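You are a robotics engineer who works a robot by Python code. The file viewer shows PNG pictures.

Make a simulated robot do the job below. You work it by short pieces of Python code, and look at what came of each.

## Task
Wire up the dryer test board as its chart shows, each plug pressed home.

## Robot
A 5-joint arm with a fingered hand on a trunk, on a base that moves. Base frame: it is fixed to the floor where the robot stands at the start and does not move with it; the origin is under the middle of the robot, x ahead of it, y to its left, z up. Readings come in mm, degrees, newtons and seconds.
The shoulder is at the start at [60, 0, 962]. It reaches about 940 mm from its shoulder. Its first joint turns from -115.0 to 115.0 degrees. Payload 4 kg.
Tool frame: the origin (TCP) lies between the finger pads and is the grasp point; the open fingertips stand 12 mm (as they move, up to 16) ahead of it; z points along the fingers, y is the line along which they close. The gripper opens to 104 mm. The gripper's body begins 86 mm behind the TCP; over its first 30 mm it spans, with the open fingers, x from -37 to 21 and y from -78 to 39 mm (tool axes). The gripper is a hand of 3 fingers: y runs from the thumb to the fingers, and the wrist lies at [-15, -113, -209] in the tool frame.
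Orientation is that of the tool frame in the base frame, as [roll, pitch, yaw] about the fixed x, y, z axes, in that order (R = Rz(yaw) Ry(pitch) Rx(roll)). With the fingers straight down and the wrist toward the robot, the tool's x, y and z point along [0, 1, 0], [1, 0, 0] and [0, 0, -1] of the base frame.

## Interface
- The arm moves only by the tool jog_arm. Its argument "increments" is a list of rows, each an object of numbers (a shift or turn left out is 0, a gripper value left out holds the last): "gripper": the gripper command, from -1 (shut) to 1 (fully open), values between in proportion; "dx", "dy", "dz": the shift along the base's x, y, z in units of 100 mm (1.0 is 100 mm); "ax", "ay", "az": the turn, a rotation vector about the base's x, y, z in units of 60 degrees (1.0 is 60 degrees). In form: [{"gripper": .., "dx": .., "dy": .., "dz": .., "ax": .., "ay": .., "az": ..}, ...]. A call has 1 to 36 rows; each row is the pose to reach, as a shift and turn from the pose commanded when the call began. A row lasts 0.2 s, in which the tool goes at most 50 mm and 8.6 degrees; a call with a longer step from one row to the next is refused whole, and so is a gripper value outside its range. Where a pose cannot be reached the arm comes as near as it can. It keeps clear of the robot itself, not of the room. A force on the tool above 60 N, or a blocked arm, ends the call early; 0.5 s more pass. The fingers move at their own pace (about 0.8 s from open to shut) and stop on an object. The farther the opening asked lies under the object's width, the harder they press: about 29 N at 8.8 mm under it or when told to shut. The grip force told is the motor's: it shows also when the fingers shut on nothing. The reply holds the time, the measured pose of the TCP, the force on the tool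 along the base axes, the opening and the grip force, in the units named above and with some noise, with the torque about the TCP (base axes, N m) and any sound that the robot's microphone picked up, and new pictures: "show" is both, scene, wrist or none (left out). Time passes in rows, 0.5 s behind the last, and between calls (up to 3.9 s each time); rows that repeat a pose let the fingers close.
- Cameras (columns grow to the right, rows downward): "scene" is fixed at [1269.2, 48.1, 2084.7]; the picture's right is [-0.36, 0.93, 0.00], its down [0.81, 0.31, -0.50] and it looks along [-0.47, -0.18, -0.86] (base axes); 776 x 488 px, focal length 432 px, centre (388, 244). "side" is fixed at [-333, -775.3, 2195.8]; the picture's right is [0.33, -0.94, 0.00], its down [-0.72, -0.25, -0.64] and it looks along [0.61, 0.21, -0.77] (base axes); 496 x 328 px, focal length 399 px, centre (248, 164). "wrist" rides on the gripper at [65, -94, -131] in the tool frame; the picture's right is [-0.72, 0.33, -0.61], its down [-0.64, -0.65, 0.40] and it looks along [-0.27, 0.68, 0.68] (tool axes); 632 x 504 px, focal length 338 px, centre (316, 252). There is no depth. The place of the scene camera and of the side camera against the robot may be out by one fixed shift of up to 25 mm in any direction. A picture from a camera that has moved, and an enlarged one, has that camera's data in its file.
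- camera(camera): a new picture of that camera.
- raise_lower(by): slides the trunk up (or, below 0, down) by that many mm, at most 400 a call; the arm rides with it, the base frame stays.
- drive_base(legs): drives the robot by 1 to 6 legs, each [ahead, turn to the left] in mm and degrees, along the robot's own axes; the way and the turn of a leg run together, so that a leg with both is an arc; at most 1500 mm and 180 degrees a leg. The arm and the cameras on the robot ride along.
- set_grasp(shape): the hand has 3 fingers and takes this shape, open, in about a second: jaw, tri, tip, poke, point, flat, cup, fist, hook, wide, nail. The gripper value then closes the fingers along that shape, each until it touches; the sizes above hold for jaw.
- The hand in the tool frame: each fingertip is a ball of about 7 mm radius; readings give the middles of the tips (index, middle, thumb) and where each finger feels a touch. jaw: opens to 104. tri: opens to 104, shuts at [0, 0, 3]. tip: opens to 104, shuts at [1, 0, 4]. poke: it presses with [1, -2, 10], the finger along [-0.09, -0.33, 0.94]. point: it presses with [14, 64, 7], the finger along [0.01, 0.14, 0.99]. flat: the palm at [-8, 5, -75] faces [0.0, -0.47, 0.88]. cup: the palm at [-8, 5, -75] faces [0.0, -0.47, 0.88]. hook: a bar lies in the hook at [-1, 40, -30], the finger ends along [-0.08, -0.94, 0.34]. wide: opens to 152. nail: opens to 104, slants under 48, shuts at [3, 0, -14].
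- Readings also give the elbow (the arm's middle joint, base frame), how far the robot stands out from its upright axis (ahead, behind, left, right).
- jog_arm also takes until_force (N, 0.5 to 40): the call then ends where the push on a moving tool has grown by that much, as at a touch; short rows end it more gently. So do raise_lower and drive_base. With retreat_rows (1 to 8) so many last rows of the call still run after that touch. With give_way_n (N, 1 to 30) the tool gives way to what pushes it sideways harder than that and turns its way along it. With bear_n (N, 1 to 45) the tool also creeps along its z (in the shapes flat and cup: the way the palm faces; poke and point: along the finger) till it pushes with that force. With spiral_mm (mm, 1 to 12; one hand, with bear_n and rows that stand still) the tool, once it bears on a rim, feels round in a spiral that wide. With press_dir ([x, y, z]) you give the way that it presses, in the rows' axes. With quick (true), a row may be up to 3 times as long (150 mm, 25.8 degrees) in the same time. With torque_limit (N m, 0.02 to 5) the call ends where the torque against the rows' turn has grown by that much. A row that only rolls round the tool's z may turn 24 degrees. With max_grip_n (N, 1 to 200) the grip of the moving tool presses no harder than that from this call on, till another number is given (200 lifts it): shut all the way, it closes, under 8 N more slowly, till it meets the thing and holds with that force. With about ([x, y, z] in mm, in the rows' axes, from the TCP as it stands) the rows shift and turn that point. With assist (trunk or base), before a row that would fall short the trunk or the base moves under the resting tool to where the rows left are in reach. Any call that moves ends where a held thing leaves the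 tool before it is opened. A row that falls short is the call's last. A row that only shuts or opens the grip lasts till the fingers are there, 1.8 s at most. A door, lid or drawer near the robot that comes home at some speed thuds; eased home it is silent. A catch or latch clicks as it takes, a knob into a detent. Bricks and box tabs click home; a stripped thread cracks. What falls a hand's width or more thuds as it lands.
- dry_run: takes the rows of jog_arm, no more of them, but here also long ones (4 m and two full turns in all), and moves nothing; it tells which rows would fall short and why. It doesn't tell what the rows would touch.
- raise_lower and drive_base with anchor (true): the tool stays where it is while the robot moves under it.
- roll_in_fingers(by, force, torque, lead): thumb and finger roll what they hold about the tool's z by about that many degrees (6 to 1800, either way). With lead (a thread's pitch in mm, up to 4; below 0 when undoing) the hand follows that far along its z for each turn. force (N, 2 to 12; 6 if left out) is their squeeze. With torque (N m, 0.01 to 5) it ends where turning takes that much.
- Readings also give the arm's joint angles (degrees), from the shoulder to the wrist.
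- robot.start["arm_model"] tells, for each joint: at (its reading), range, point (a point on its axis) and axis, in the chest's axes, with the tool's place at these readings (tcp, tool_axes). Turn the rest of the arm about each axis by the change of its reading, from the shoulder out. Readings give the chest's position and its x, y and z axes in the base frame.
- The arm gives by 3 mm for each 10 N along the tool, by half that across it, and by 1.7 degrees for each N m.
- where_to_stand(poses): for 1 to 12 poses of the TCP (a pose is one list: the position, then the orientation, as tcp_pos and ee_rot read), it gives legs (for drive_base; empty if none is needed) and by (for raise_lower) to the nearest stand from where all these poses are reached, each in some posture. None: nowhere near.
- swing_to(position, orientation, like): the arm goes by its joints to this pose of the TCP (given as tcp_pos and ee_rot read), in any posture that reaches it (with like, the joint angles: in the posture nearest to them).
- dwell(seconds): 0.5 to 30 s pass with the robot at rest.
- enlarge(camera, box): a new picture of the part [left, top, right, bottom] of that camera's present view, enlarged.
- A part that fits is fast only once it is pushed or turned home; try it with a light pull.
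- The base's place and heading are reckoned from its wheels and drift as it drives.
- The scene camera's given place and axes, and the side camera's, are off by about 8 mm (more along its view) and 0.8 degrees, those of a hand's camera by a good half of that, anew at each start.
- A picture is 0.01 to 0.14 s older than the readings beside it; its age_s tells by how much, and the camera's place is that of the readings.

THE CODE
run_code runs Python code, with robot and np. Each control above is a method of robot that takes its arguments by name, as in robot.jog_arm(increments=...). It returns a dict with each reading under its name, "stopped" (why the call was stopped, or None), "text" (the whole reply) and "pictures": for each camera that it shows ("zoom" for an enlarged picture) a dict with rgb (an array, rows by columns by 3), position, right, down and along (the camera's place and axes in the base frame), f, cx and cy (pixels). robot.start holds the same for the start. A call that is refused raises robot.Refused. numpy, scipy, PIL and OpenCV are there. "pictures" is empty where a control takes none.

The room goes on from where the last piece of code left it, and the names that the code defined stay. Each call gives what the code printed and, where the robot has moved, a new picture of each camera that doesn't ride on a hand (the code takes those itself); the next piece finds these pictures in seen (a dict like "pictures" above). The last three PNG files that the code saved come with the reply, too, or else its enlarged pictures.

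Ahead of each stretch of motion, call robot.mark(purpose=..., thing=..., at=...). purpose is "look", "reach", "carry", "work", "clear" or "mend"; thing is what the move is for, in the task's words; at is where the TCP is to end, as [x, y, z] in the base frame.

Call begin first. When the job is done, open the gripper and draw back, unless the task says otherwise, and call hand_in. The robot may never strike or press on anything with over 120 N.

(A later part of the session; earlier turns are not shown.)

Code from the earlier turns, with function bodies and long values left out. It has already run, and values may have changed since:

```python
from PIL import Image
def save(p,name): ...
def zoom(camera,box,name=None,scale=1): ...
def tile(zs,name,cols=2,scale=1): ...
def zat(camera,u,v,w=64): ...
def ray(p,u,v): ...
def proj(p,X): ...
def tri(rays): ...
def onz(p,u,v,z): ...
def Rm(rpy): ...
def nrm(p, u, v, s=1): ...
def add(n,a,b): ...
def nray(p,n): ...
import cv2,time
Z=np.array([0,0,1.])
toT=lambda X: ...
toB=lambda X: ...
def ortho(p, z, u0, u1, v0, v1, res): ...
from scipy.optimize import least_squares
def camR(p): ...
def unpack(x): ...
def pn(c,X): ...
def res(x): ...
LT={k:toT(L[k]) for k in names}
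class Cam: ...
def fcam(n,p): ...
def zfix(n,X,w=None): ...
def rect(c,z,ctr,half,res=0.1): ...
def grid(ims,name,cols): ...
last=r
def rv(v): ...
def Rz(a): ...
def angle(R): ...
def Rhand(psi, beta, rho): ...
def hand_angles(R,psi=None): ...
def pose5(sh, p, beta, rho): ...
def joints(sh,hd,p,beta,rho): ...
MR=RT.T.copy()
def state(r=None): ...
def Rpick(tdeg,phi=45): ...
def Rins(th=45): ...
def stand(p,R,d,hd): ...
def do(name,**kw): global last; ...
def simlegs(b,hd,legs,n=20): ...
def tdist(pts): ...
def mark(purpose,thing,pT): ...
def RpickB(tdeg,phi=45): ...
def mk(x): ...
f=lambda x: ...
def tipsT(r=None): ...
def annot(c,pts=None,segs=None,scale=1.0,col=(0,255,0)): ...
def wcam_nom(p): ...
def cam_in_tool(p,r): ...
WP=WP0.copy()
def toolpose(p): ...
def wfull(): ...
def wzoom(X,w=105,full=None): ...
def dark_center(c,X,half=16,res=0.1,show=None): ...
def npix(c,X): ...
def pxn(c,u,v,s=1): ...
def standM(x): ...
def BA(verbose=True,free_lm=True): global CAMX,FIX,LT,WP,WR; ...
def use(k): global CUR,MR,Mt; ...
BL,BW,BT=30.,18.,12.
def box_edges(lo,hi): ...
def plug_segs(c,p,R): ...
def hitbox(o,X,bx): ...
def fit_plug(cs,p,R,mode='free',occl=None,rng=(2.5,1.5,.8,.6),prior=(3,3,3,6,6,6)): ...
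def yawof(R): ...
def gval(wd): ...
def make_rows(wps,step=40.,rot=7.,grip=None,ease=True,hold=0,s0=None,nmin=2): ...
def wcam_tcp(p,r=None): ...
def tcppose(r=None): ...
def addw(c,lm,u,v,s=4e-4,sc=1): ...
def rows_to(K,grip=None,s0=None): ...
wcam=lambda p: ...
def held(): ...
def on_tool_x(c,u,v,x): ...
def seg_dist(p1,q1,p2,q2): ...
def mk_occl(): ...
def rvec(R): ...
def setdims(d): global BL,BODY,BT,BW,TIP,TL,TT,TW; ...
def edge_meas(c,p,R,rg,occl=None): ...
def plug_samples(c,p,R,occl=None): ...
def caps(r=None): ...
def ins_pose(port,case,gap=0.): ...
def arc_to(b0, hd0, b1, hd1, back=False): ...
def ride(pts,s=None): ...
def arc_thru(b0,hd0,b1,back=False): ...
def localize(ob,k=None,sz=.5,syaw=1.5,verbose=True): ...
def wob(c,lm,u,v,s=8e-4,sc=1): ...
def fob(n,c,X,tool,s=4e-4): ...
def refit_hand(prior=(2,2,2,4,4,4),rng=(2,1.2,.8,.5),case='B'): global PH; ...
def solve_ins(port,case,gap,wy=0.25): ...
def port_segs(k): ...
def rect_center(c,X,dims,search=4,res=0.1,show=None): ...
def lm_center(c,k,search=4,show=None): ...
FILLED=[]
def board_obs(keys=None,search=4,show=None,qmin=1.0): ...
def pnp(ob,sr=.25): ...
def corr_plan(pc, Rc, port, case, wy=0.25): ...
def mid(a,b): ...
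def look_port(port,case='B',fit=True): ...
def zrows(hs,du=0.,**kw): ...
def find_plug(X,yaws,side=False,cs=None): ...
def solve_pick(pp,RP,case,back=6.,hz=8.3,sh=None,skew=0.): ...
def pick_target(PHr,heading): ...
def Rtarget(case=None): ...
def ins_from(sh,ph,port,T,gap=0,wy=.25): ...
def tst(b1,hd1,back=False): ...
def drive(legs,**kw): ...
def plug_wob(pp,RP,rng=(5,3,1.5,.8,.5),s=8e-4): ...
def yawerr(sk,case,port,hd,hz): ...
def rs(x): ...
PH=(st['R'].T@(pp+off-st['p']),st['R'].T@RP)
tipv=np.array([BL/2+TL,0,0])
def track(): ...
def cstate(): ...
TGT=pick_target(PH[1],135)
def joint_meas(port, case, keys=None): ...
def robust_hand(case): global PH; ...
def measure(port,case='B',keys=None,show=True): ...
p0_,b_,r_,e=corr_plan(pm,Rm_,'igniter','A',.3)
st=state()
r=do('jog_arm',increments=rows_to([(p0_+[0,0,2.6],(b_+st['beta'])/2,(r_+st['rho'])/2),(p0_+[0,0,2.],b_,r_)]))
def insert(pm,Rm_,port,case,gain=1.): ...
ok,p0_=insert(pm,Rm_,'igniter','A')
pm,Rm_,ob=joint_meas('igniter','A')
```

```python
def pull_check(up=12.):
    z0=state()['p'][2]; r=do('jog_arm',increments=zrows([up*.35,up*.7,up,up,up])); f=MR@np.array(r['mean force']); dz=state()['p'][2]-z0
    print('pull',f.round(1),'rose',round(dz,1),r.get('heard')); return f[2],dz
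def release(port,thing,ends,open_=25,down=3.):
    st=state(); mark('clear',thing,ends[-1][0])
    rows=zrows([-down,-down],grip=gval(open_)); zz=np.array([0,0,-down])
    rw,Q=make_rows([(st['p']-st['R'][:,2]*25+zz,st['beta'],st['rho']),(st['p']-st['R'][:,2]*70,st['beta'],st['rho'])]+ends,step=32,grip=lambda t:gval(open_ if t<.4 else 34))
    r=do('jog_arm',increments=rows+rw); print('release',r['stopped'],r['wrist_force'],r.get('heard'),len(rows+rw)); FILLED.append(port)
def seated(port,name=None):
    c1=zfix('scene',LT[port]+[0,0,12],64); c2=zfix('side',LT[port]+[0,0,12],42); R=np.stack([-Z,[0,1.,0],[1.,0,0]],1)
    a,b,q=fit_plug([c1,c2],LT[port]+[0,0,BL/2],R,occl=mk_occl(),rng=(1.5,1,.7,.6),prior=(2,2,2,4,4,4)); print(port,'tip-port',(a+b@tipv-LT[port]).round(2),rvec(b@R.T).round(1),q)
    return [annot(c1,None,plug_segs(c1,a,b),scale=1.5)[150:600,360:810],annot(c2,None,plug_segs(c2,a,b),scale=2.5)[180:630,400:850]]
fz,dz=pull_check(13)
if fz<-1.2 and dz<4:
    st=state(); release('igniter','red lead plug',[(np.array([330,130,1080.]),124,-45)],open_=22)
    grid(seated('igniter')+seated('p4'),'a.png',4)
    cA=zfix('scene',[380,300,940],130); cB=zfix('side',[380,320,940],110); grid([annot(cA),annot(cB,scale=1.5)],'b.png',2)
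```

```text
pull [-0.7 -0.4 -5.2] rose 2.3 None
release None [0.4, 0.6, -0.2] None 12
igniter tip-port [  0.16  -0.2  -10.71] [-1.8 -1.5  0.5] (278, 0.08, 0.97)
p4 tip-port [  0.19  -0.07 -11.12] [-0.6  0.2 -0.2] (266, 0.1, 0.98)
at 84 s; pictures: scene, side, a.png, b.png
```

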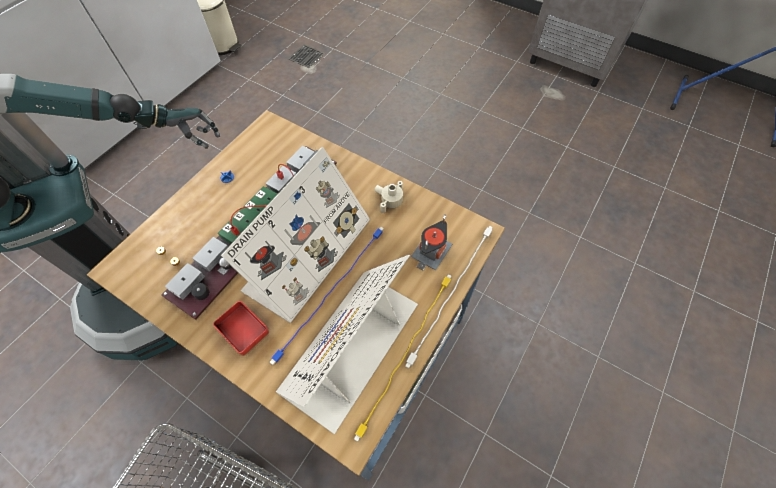

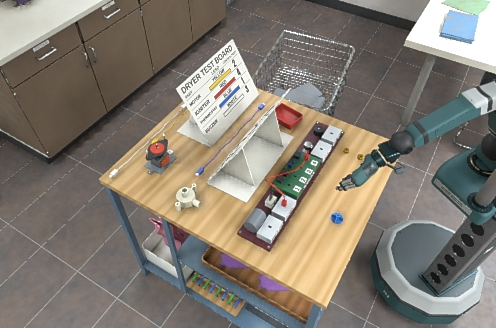

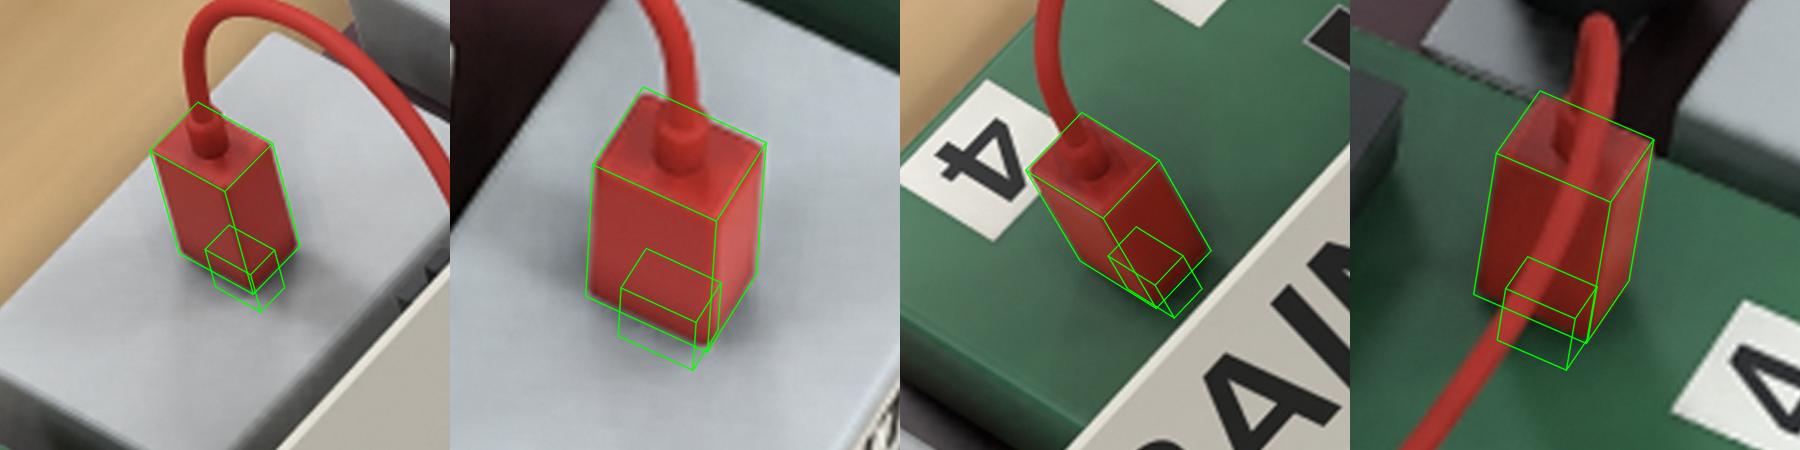

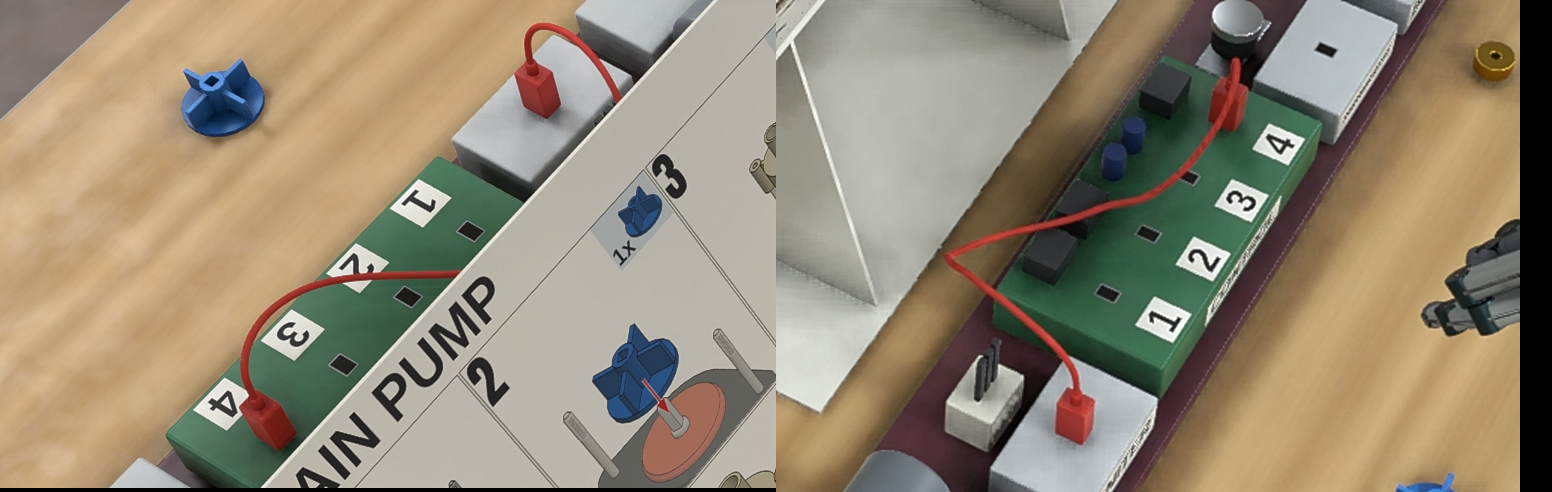

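```python
def colmask(c,col):
    h=cv2.cvtColor(c.rgb,cv2.COLOR_RGB2HSV).astype(int); H,S_,V_=h[...,0],h[...,1],h[...,2]
    if col=='red': return ((H<6)|(H>174))&(S_>140)&(V_>90)
    if col=='yellow': return (H>20)&(H<32)&(S_>170)&(V_>120)
    if col=='blue': return (H>105)&(H<122)&(S_>140)&(V_>90)
    if col=='white': return (S_<28)&(V_>175)
def voxel(cams_,col,lo,hi,res=2.):
    G=np.stack(np.meshgrid(*[np.arange(a,b,res) for a,b in zip(lo,hi)],indexing='ij'),-1).reshape(-1,3)
    for c in cams_:
        m=colmask(c,col); px=np.round(c.proj(G)-.5).astype(int); ok=(px[:,0]>=0)&(px[:,1]>=0)&(px[:,0]<m.shape[1])&(px[:,1]<m.shape[0]); G=G[ok]; px=px[ok]; G=G[m[px[:,1],px[:,0]]]
    return G
w=wfull(); cw=wcam(w); save(w,'a.png')
for cams_ in([cA,cB],[cB,cw]):
    G=voxel(cams_,'red',(240,240,930),(520,460,1060))
    for u in range(250,520,15):
        g=G[np.abs(G[:,0]-u)<3]
        if len(g): print(u,g[:,1].min(),g[:,1].max(),g[:,2].min(),g[:,2].max())
    print()
```

```text
250 288.0 350.0 930.0 1012.0
265 298.0 384.0 934.0 1036.0
280 330.0 350.0 962.0 1048.0
295 348.0 368.0 1010.0 1032.0
385 346.0 352.0 952.0 956.0
400 328.0 336.0 954.0 960.0
415 320.0 324.0 964.0 968.0
430 314.0 318.0 972.0 978.0
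445 312.0 314.0 982.0 986.0
460 306.0 322.0 978.0 998.0
475 308.0 320.0 978.0 1000.0
490 312.0 326.0 930.0 998.0
505 318.0 338.0 930.0 974.0

250 288.0 310.0 930.0 994.0
280 394.0 400.0 980.0 988.0
295 400.0 406.0 964.0 970.0
310 400.0 410.0 950.0 960.0
325 392.0 406.0 944.0 956.0
340 382.0 400.0 940.0 954.0
355 372.0 392.0 936.0 950.0
370 356.0 376.0 940.0 952.0
385 338.0 360.0 944.0 960.0
at 84 s; pictures: a.png
```

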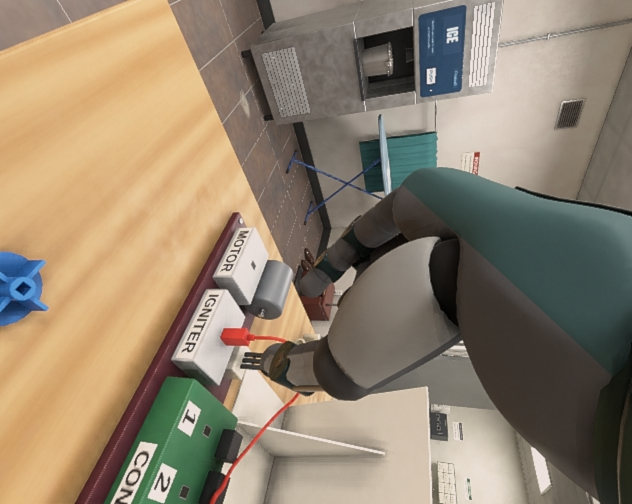

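```python
PL={}
for k,X,yw in [('yel_near',[279,955,888],180),('yel_far',[761,972,888],0),('wh_far',[535,987,888],0)]:
    c=[zfix('scene',X)]; a,b,q=fit_plug(c,np.array(X,float),Rz(yw),'flat',rng=(5,3,1.5,.8,.6),prior=(8,8,.05,2,2,8)); PL[k]=(a,b); print(k,a.round(1),round(yawof(b),1),q)
for k,yw in [('wh_near',180),('blue_near',180),('blue_far',0)]:
    X=LT[k].copy(); X[2]=888; a,b,_=find_plug(X,[yw]); PL[k]=(a,b)
c=zfix('scene',[280,940,885],130); im=rect(c,884,[280,940],130,0.25)
for d in range(-120,121,20):
    x=int((130-d)/.25); cv2.line(im,(x,0),(x,12),(0,255,0),1); cv2.putText(im,str(940+d),(x-14,26),0,.4,(0,255,0),1); cv2.line(im,(0,x),(12,x),(0,255,0),1); cv2.putText(im,str(280+d),(14,x+4),0,.4,(0,255,0),1)
Image.fromarray(im).save('a.png')
cL=zfix('scene',[450,1040,700],260); Image.fromarray(annot(cL,scale=1.5)).save('b.png')
```

```text
yel_near [279.6 955.1 888. ] -178.0 (162, 0.05, 0.97)
yel_far [761.  973.2 888. ] 2.2 (153, 0.03, 0.99)
wh_far [535.7 987.7 888. ] 0.4 (151, 0.04, 0.99)
plug [ 53.2 983.9 887.2] yaw -179.8 (300, 0.11, 0.97)
plug [245.4 686.  887.5] yaw 177.6 (309, 0.15, 0.94)
plug [727.2 669.5 887.6] yaw -2.2 (307, 0.15, 0.9)
at 84 s; pictures: a.png, b.png
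```

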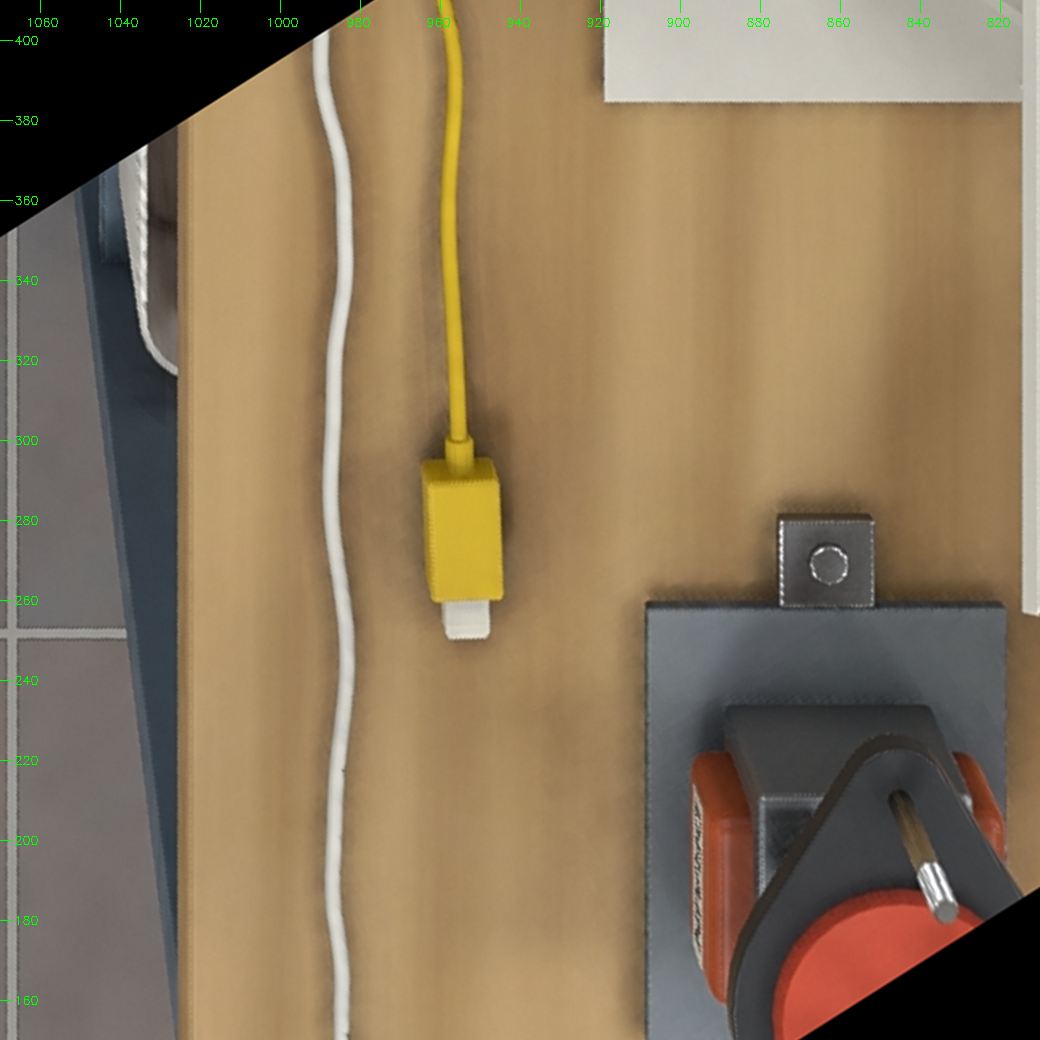

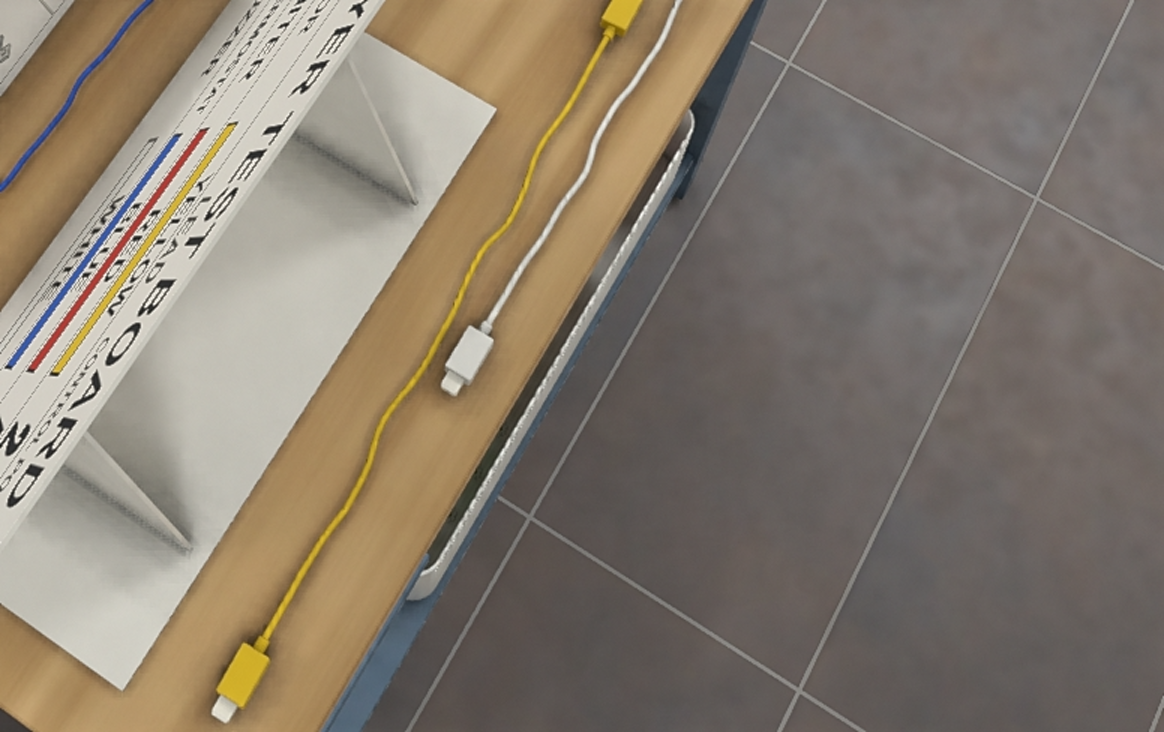

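```python
pp,RP=PL['yel_near']; PH=None
mark('reach','yellow lead plug',pp)
j1=-last['joint angles'][0]; print(j1)
r=drive([[0,float(round(j1,1))]],anchor=True); print(r['joint angles'])
st=state()
b1,sh1,a1,W1=stand(pp+[9,0,4],RpickB(182,47),520,-35); print(b1,sh1,a1)
def mk(x): return [[0,188-st['hd']],[x[0],0],[x[1],-98],[x[2],0],[x[3],-52],[x[4],-73]]
def f(x):
    pts=simlegs(st['base'],st['hd'],mk(x)); return [*(pts[-1,:2]-b1),pts[59,0]+480,(x[1]-820)*.2,(x[3]-430)*.2]
x=least_squares(f,[780,800,1024,430,1000]).x; legs=[[float(round(a,1)) for a in l] for l in mk(x)]
pts=simlegs(st['base'],st['hd'],legs); print(legs); print(pts[19::20].round()); print(tdist(pts)[20::5].round()); hp=ride(pts); print(hp[::8].round().tolist(), tdist(hp)[20:].min())
```

```text
79.5
legs [[0, 79.5]] min clearance 361.0 end [ 799. -361.  140.]
stopped None cut leg 1 heard None base [ 798. -360.] 74.9 tcp [ 333.  129. 1083.] t 86.6
[-64.4, 17.8, 0.0, 99.6, 0.0, 6.3, -45.0]
[ 726.99129284 1492.97415163] [ 776.14041549 1458.55956545] (np.float64(-132.14345419055098), np.float64(123.00198622220536), np.float64(-60.698790394127855))
[[0.0, 113.1], [738.6, 0.0], [820.0, -98.0], [1081.1, 0.0], [430.0, -52.0], [1097.8, -73.0]]
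[[ 798. -360.  188.]
 [  66. -463.  188.]
 [-480.   11.   90.]
 [-480. 1092.   90.]
 [-298. 1466.   38.]
 [ 727. 1493.  -35.]]
[366. 391. 417. 443. 467. 469. 472. 476. 480. 480. 480. 480. 488. 503.
 516. 526. 538. 591. 624. 571.]
[[287.0, 81.0], [124.0, -412.0], [360.0, -875.0], [347.0, -1006.0], [54.0, -1047.0], [-295.0, -1062.0], [-907.0, -635.0], [-1111.0, 84.0], [-1057.0, 633.0], [-1057.0, 1066.0], [-1040.0, 1492.0], [-831.0, 1832.0], [-514.0, 2077.0], [77.0, 2259.0], [815.0, 2148.0]] 891.1428782049908
at 87 s; pictures: scene, side
```

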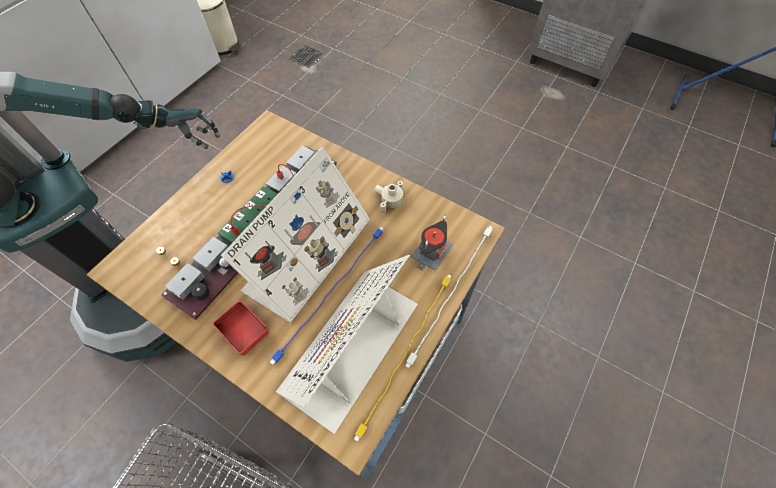

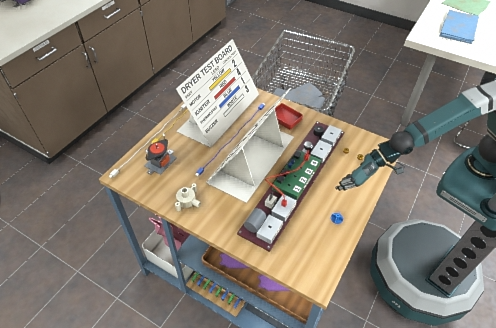

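```python
r=drive(legs[:4]); print(r['text'][-300:])
tp=tipsT(); c1=zfix('scene',tp[[0,2]].mean(0),200); Image.fromarray(annot(c1,tp,scale=1.5)).save('a.png'); print(c1.proj(tp)*1.5)
w=wfull(); save(w,'b.png')
```

```text
legs [[0.0, 113.1], [738.6, 0.0], [820.0, -98.0], [1081.1, 0.0]] min clearance 360.0 end [-480. 1092.   90.]
stopped None cut leg 3 heard None base [-486. 1049.] 90.4 tcp [-1067.  1398.  1083.] t 104.7
ow: [-114.5, 392.4, 1373.1]
trunk travel left (down, up): [-575.0, 415.0]
robot x, y, heading: [-14.6, 246.1, 77.9]
stands out: [373.0, 286.0, 619.0, 326.0]
chest position: [-15.6, 249.0, 1061.3]
chest axes: [[0.2107, 0.9775, -0.0008], [-0.9775, 0.2107, -0.0002], [0.0, 0.0009, 1.0]]
cut short: leg 3
[[925.83284504 193.8459414 ]
 [933.32044038 150.93707351]
 [917.26132636 245.60131393]]
at 105 s; pictures: scene, side, a.png, b.png
```

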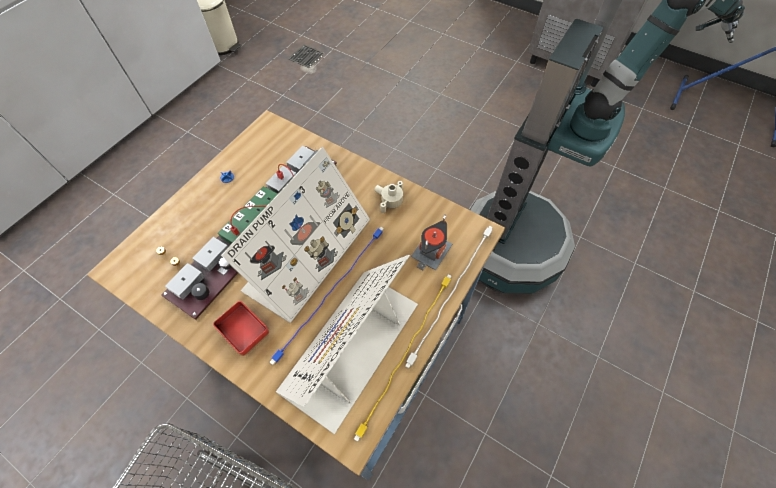

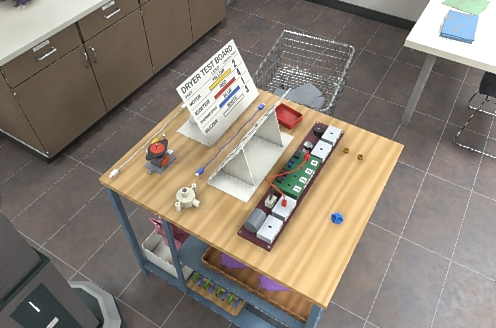

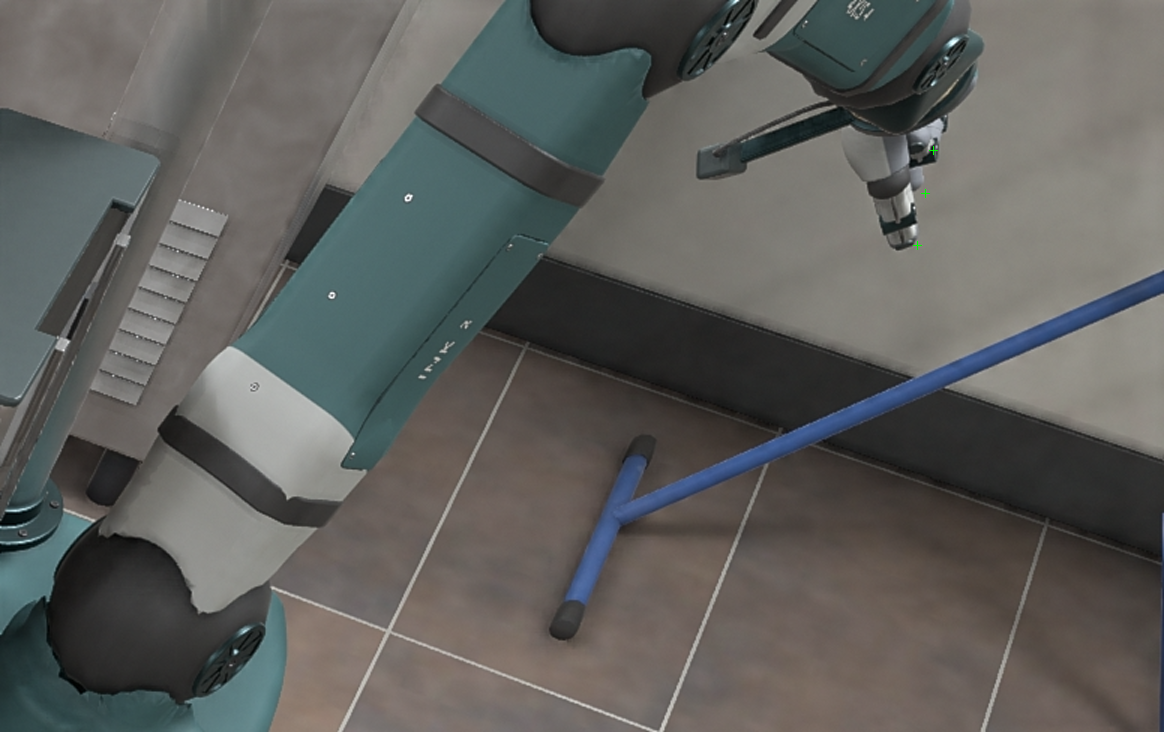

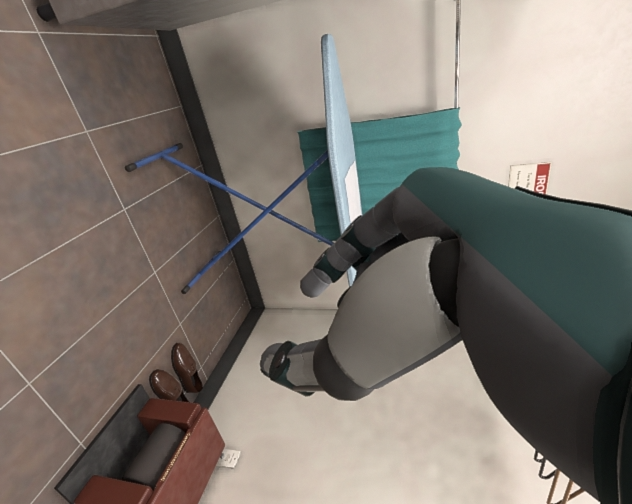

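```python
def tob(n,c,i,u,v,sc=1,s=1e-3): return dict(cam=n,tool=np.array(last['fingertips'][i]),pose=tcppose(),stand=CUR,n=pxn(c,u,v,sc),s=s)
localize([tob('scene',c1,2,902,233,1.5),tob('scene',c1,0,911,181,1.5,2e-3)],syaw=.5)
def polar(s,psi,rad,z): return np.array([*(s['sh'][:2]+rad*np.array([np.cos(np.radians(psi)),np.sin(np.radians(psi))])),z])
st=state(); p0a=np.degrees(np.arctan2(*(st['p']-st['sh'])[[1,0]])); p1a=st['hd']-28
rows,Q=make_rows([(polar(st,p0a+(p1a-p0a)*t,630-30*t,1083+17*t),123,-45-16*t) for t in(.25,.5,.75,1)],step=46,rot=8,grip=gval(26)); print(len(rows))
r=do('jog_arm',increments=rows); print(r['stopped'],r['joint angles']); st=state()
def mk(x): return [[x[0],-(st['hd']-x[2])],[x[1],-35-x[2]]]
def f(x):
    pts=simlegs(st['base'],st['hd'],mk(x)); return [*(pts[-1,:2]-b1),(x[2]-36)*.5]
x=least_squares(f,[480,1100,38]).x; legs=[[float(round(a,1)) for a in l] for l in mk(x)]
pts=simlegs(st['base'],st['hd'],legs); print(legs,tdist(pts)[::4].round(),ride(pts)[::4].round().tolist())
r=drive(legs)
tp=tipsT(); c1=zfix('scene',tp[[0,2]].mean(0),160); w=wfull(); cw=wcam(w)
grid([annot(c1,tp),annot(cw,np.array([LT[k] for k in LT]))],'a.png',2); print(c1.proj(tp))
```

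```text
stand 5 [-19.93   5.6    0.     0.9 ] sd [10.12 11.95  0.5   0.47] [('scene', [0.0, -0.0]), ('scene', [-0.1, 0.1])]
24
None [25.8, 9.0, 0.0, 109.6, 0.0, 4.4, -60.6]
[[519.4, -54.5], [1065.2, -71.0]] [498. 503. 510. 518. 527. 540. 582. 622. 610. 547.] [[-191.0, 1642.0], [-73.0, 1677.0], [49.0, 1688.0], [172.0, 1677.0], [289.0, 1642.0], [422.0, 1592.0], [614.0, 1521.0], [782.0, 1405.0], [916.0, 1252.0], [1009.0, 1070.0]]
legs [[519.4, -54.5], [1065.2, -71.0]] min clearance 468.0 end [ 727. 1492.  -35.]
stopped None cut leg 2 heard None base [ 740. 1452.] -38.7 tcp [1026.  863. 1101.] t 118.5
[[341.44137896 615.74475734]
 [395.10418306 652.60393701]
 [432.68569317 543.21568514]]
at 119 s; pictures: scene, side, a.png
```

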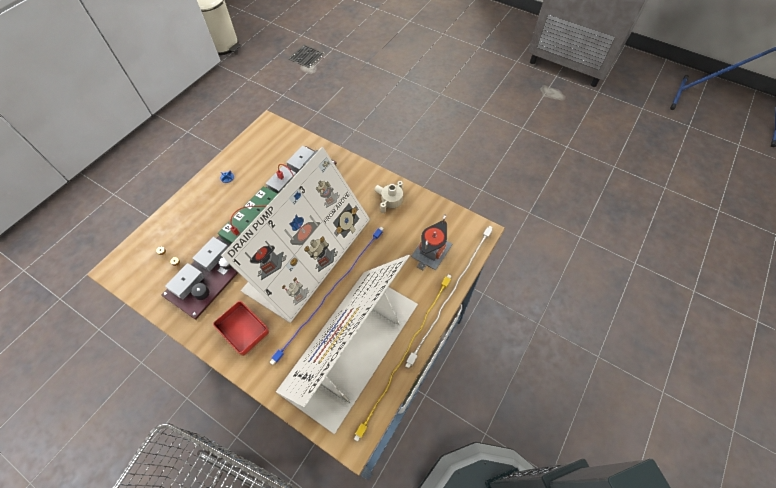

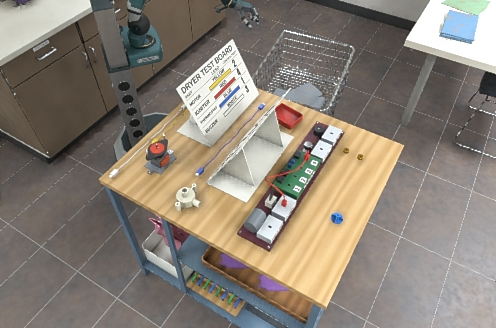

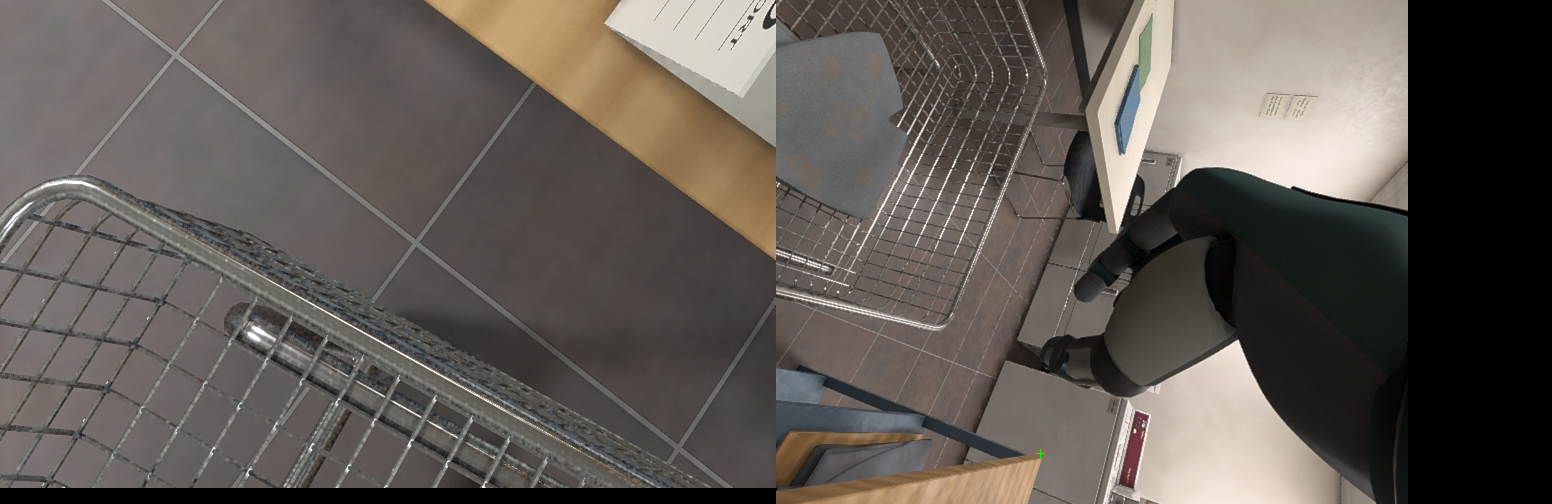

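```python
c2=zfix('side',tp[[0,2]].mean(0)+[-30,50,20],80); print(c2.proj(tp)*2)
cz=wzoom(LT['tableFR']+[0,60,0],140,w)
grid([annot(c2,tp,scale=2),annot(cz,LT['tableFR'])],'a.png',2); print(cz.proj(LT['tableFR']))
```

```text
[[674.47029506 328.4016018 ]
 [584.60081148 216.41908102]
 [596.25814175 358.46361763]]
[348.0610451  277.40153912]
at 119 s; pictures: a.png
```

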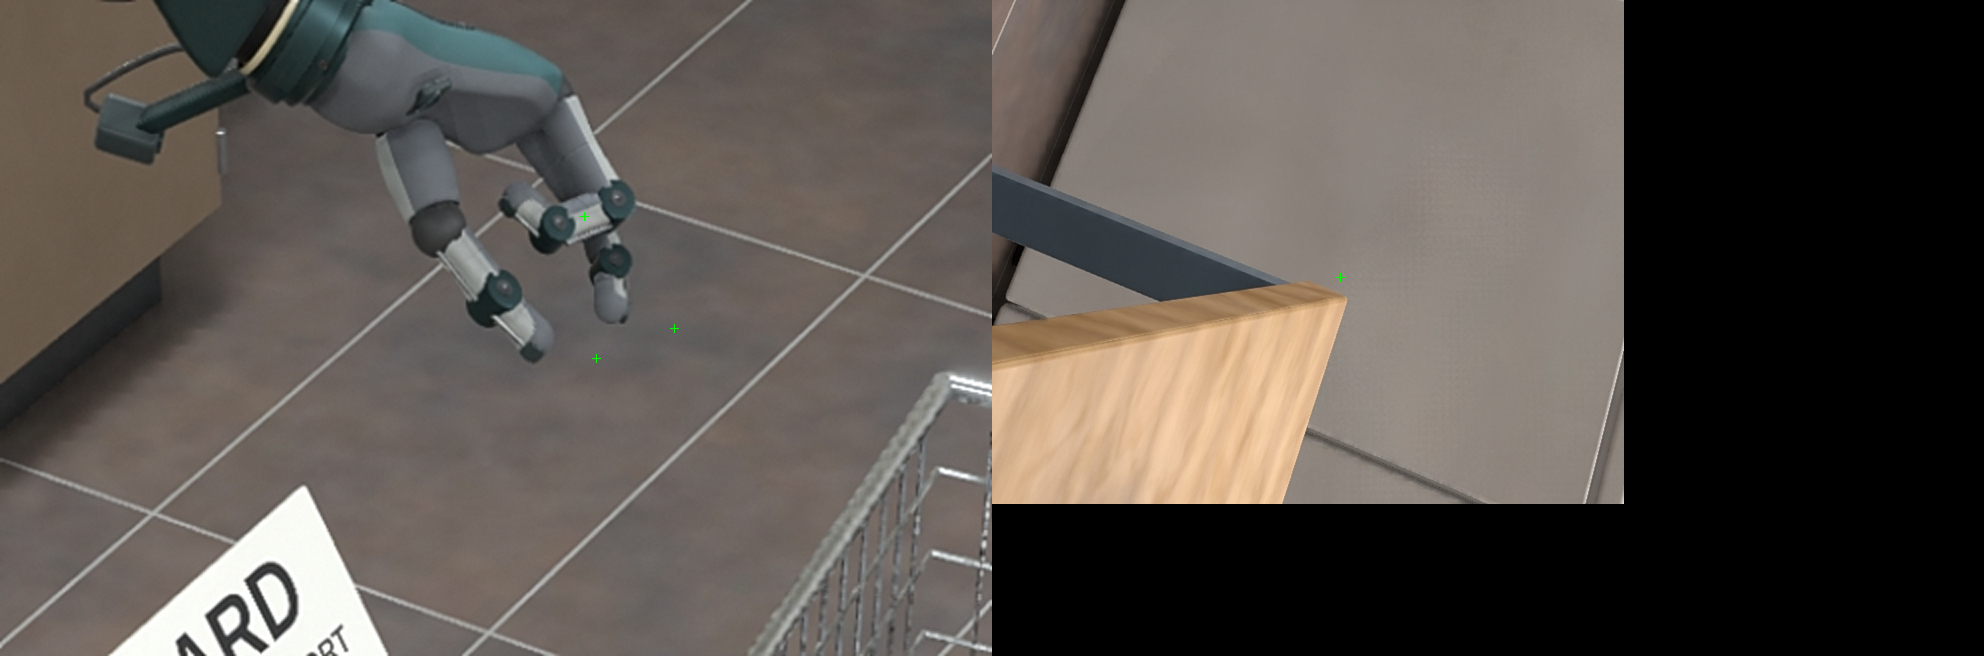

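```python
LT['tableFR'][2]=881
localize([tob('side',c2,0,611,303,2,5e-4),tob('side',c2,2,534,337,2,5e-4),tob('side',c2,1,518,199,2,1e-3),wob(cz,'tableFR',1346-992,298,4e-3)],syaw=1)
st=cstate(); print(st['base'],st['hd'],st['p'])
pg,Rg,xg,e=solve_pick(pp,RP,'B',hz=8.5); print(pg,xg,joints(st['sh'],st['hd'],pg,xg[1],xg[2])[:2])
wps=[(np.array([880,890,1225.]),xg[1],xg[2]),(np.array([600,935,1228.]),xg[1],xg[2]),(np.array([385,975,1120.]),xg[1],xg[2]),(pg+[5,3,45],xg[1],xg[2])]
rows,Q=make_rows(wps,step=44,rot=8,s0=st,grip=gval(25)); print(len(rows)); print(Q[::3,:3].round().tolist())
d=robot.dry_run(increments=rows)['text']; print(d[:200])
if d.startswith('every'):
    r=do('jog_arm',increments=rows); print(r['stopped'],state()['p']-pg)
    w=wfull(); cw=wcam(w); tp=tipsT(); c1=zfix('scene',pp+[10,10,20],90); c2=zfix('side',pp+[10,10,20],60)
    grid([annot(c1,tp),annot(c2,tp,scale=1.5),annot(cw,np.array([LT[k] for k in LT]),plug_segs(cw,pp,RP))],'a.png',2); print(c1.proj(tp),c2.proj(tp)*1.5)
```

```text
stand 6 [-10.29  27.58   0.05   1.64] sd [2.35 2.77 0.49 0.21] [('side', [0.0, 1.0]), ('side', [-0.2, -0.5]), ('side', [0.5, -0.9]), ('tableFR', [0.7, 0.2])]
[ 733.73293808 1478.2856634 ] -37.97470562841649 [1026.60169359  892.91545275 1100.99637509]
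[288.69335676 954.90819646 892.0906564 ] [ 49.63428434 121.14780294 -62.90734489] (array([ 95.31572968,  41.66705219,  99.29815178, -19.81740103,
       -62.90734489]), np.float64(506.4271529527147))
24
[[1019.0, 892.0, 1111.0], [943.0, 890.0, 1197.0], [822.0, 894.0, 1226.0], [696.0, 916.0, 1228.0], [570.0, 941.0, 1225.0], [455.0, 966.0, 1176.0], [361.0, 974.0, 1092.0], [305.0, 964.0, 978.0]]
every row is in reach
fingertips at the last pose, as now bent (base frame): [[725.0, -41.0, 933.0], [761.0, -24.0, 974.0], [733.0, -1.0, 935.0]]
None [ 4.54812781  3.42905539 44.80278748]
[[327.61676617 178.9501191 ]
 [357.62616598 233.28008362]
 [434.77125967 231.9037669 ]] [[422.60590804 224.27834049]
 [408.14012291  61.70320264]
 [330.40037937 182.30023716]]
at 124 s; pictures: scene, side, a.png
```

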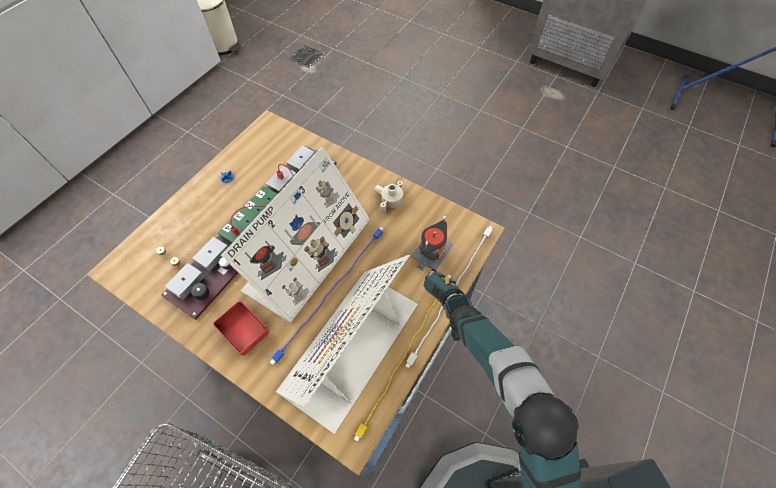

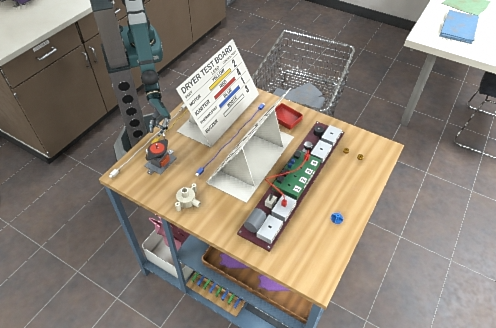

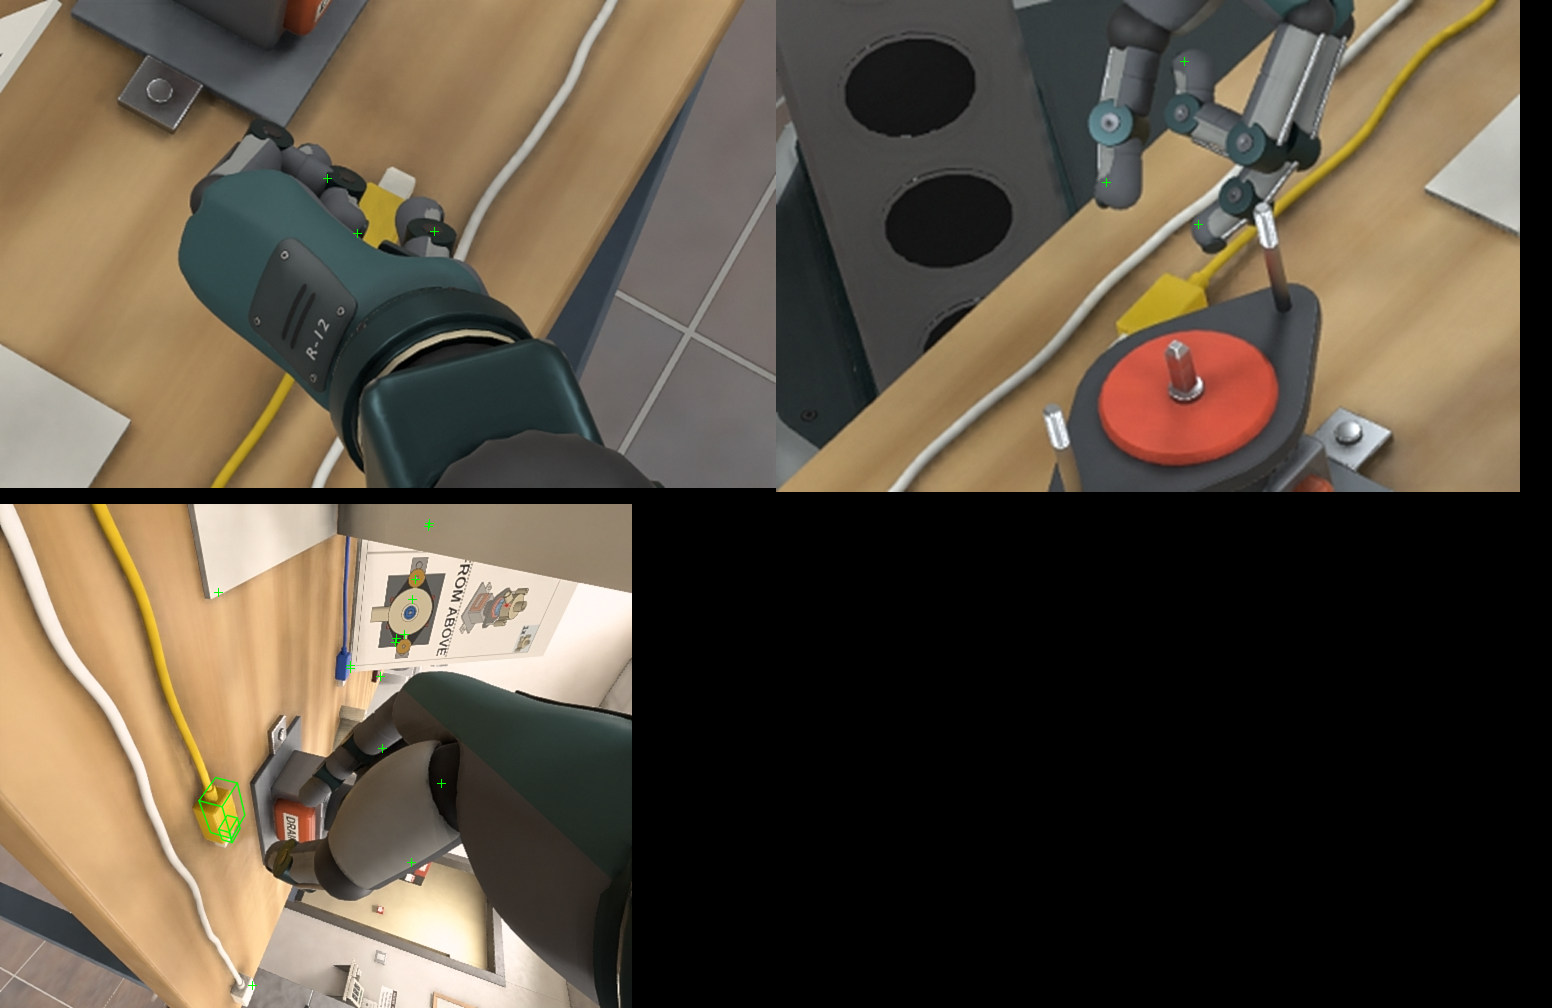

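```python
o1,im=plug_wob(pp,RP,rng=(6,4,2,1,.5),s=1e-3)
cb=wzoom(LT['dry_backN'],105,w)
ob=[o1,tob('side',c2,0,1209-776,231,1.5,5e-4),tob('side',c2,2,1120-776,187,1.5,5e-4),tob('scene',c1,2,419,218,1,1e-3),tob('scene',c1,0,312,163,1,1e-3)]
localize(ob,sz=1.5,syaw=.5)
o1,im2=plug_wob(pp,RP,rng=(3,2,1,.5),s=1e-3)
grid([im,im2],'a.png',2); st=state(); print(st['p'])
```

```text
wrist sees plug off by [2.5 7.  0.5] 0.5 (149, 0.02, 0.97)
stand 6 [-13.47  21.22   0.53   1.46] sd [6.21 0.94 0.32 0.49] [('wrist', [-0.3, 0.1]), ('side', [0.4, 0.2]), ('side', [-0.9, 0.8]), ('scene', [0.4, 0.8]), ('scene', [0.4, 1.3])]
wrist sees plug off by [1.7 1.  1. ] 0.4 (150, 0.02, 0.96)
[292.35783751 952.27354931 937.37287125]
at 124 s; pictures: a.png
```

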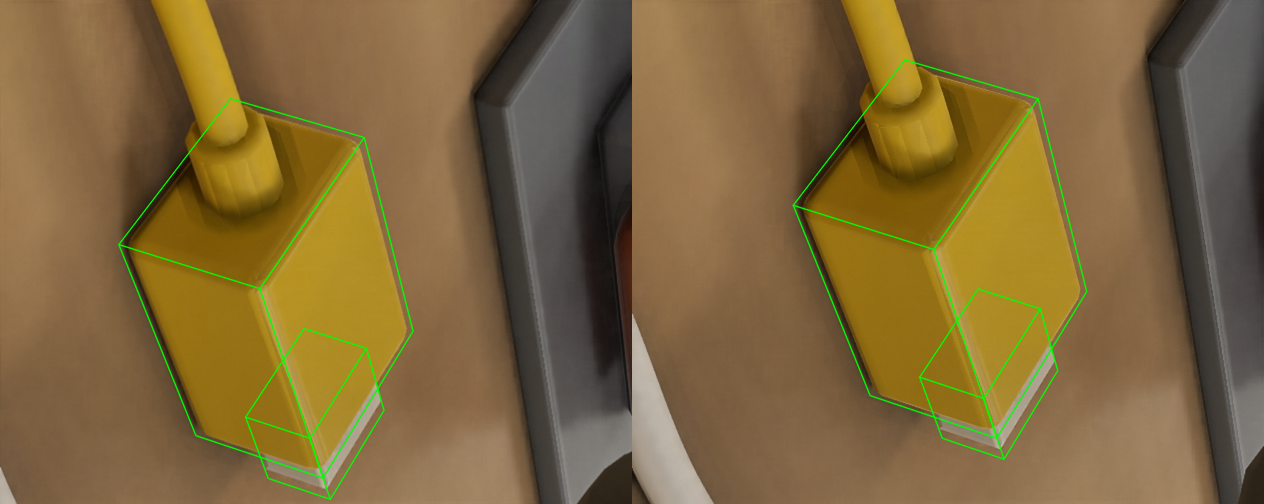

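```python
def descend(pp,RP,case,hz=8.2,skew=0.,back=6.,hs=(24,12,6,3,1.2,0)):
    st=cstate(); pg,Rg,xg,e=solve_pick(pp,RP,case,back=back,hz=hz,skew=skew); g=st['p'][2]-pg[2]
    r=do('jog_arm',increments=rows_to([(pg+[0,0,h],xg[1],xg[2]) for h in hs if h<g-2],s0=st),until_force=2.5)
    print('down',r['stopped'],'touch',r.get('touch'),r['wrist_force'],(state()['p']-pg).round(1),'tips',tipsT()[[0,2]].round(1).tolist(),'phi',xg[0].round(1)); return r
def pinch(pp,RP,n=15):
    global PH
    r=do('jog_arm',increments=[dict(gripper=-1.)]*2,max_grip_n=n); st=state(); PH=(st['R'].T@(pp-st['p']),st['R'].T@RP)
    print('pinch',r['grip_width'],r['finger_force'],r['fingertips'],r.get('touch'),r['wrist_force'])
pp=pp+[0.5,0.2,0]; r=descend(pp,RP,'B')
c2=zfix('side',pp+[0,0,10],42); cz=wzoom(pp,150); im0=[annot(c2,tipsT(),scale=1.5),annot(cz,tipsT())]
tm=tipsT()[[0,2]].mean(0); print(RP.T@(tm-pp))
if abs((RP.T@(tm-pp))[1])<3 and tm[2]<892:
    pinch(pp,RP); im0.append(refit_hand(rng=(3,1.5,.8,.5)))
grid(im0,'a.png',3)
```

```text
down None touch None [-0.5, -0.2, -0.3] [-1.  -0.6 -0.4] tips [[286.1, 935.0, 888.2], [284.8, 975.6, 889.2]] phi 50.7
[-5.31919637  0.15335173  0.66905913]
pinch 16.8 15.0 [[0.7, 14.0, 3.3], [-8.5, -3.5, -53.4], [-0.5, -12.5, 2.1]] [[1.0, 10.3, 2.6], None, [-0.1, -8.0, 2.6]] [-0.7, 0.9, 0.1]
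in hand: shift [-2.06  0.62  0.69] turn [ 0.23  0.01 -0.1 ] (53, 0.01, 1.0)
at 128 s; pictures: scene, side
```

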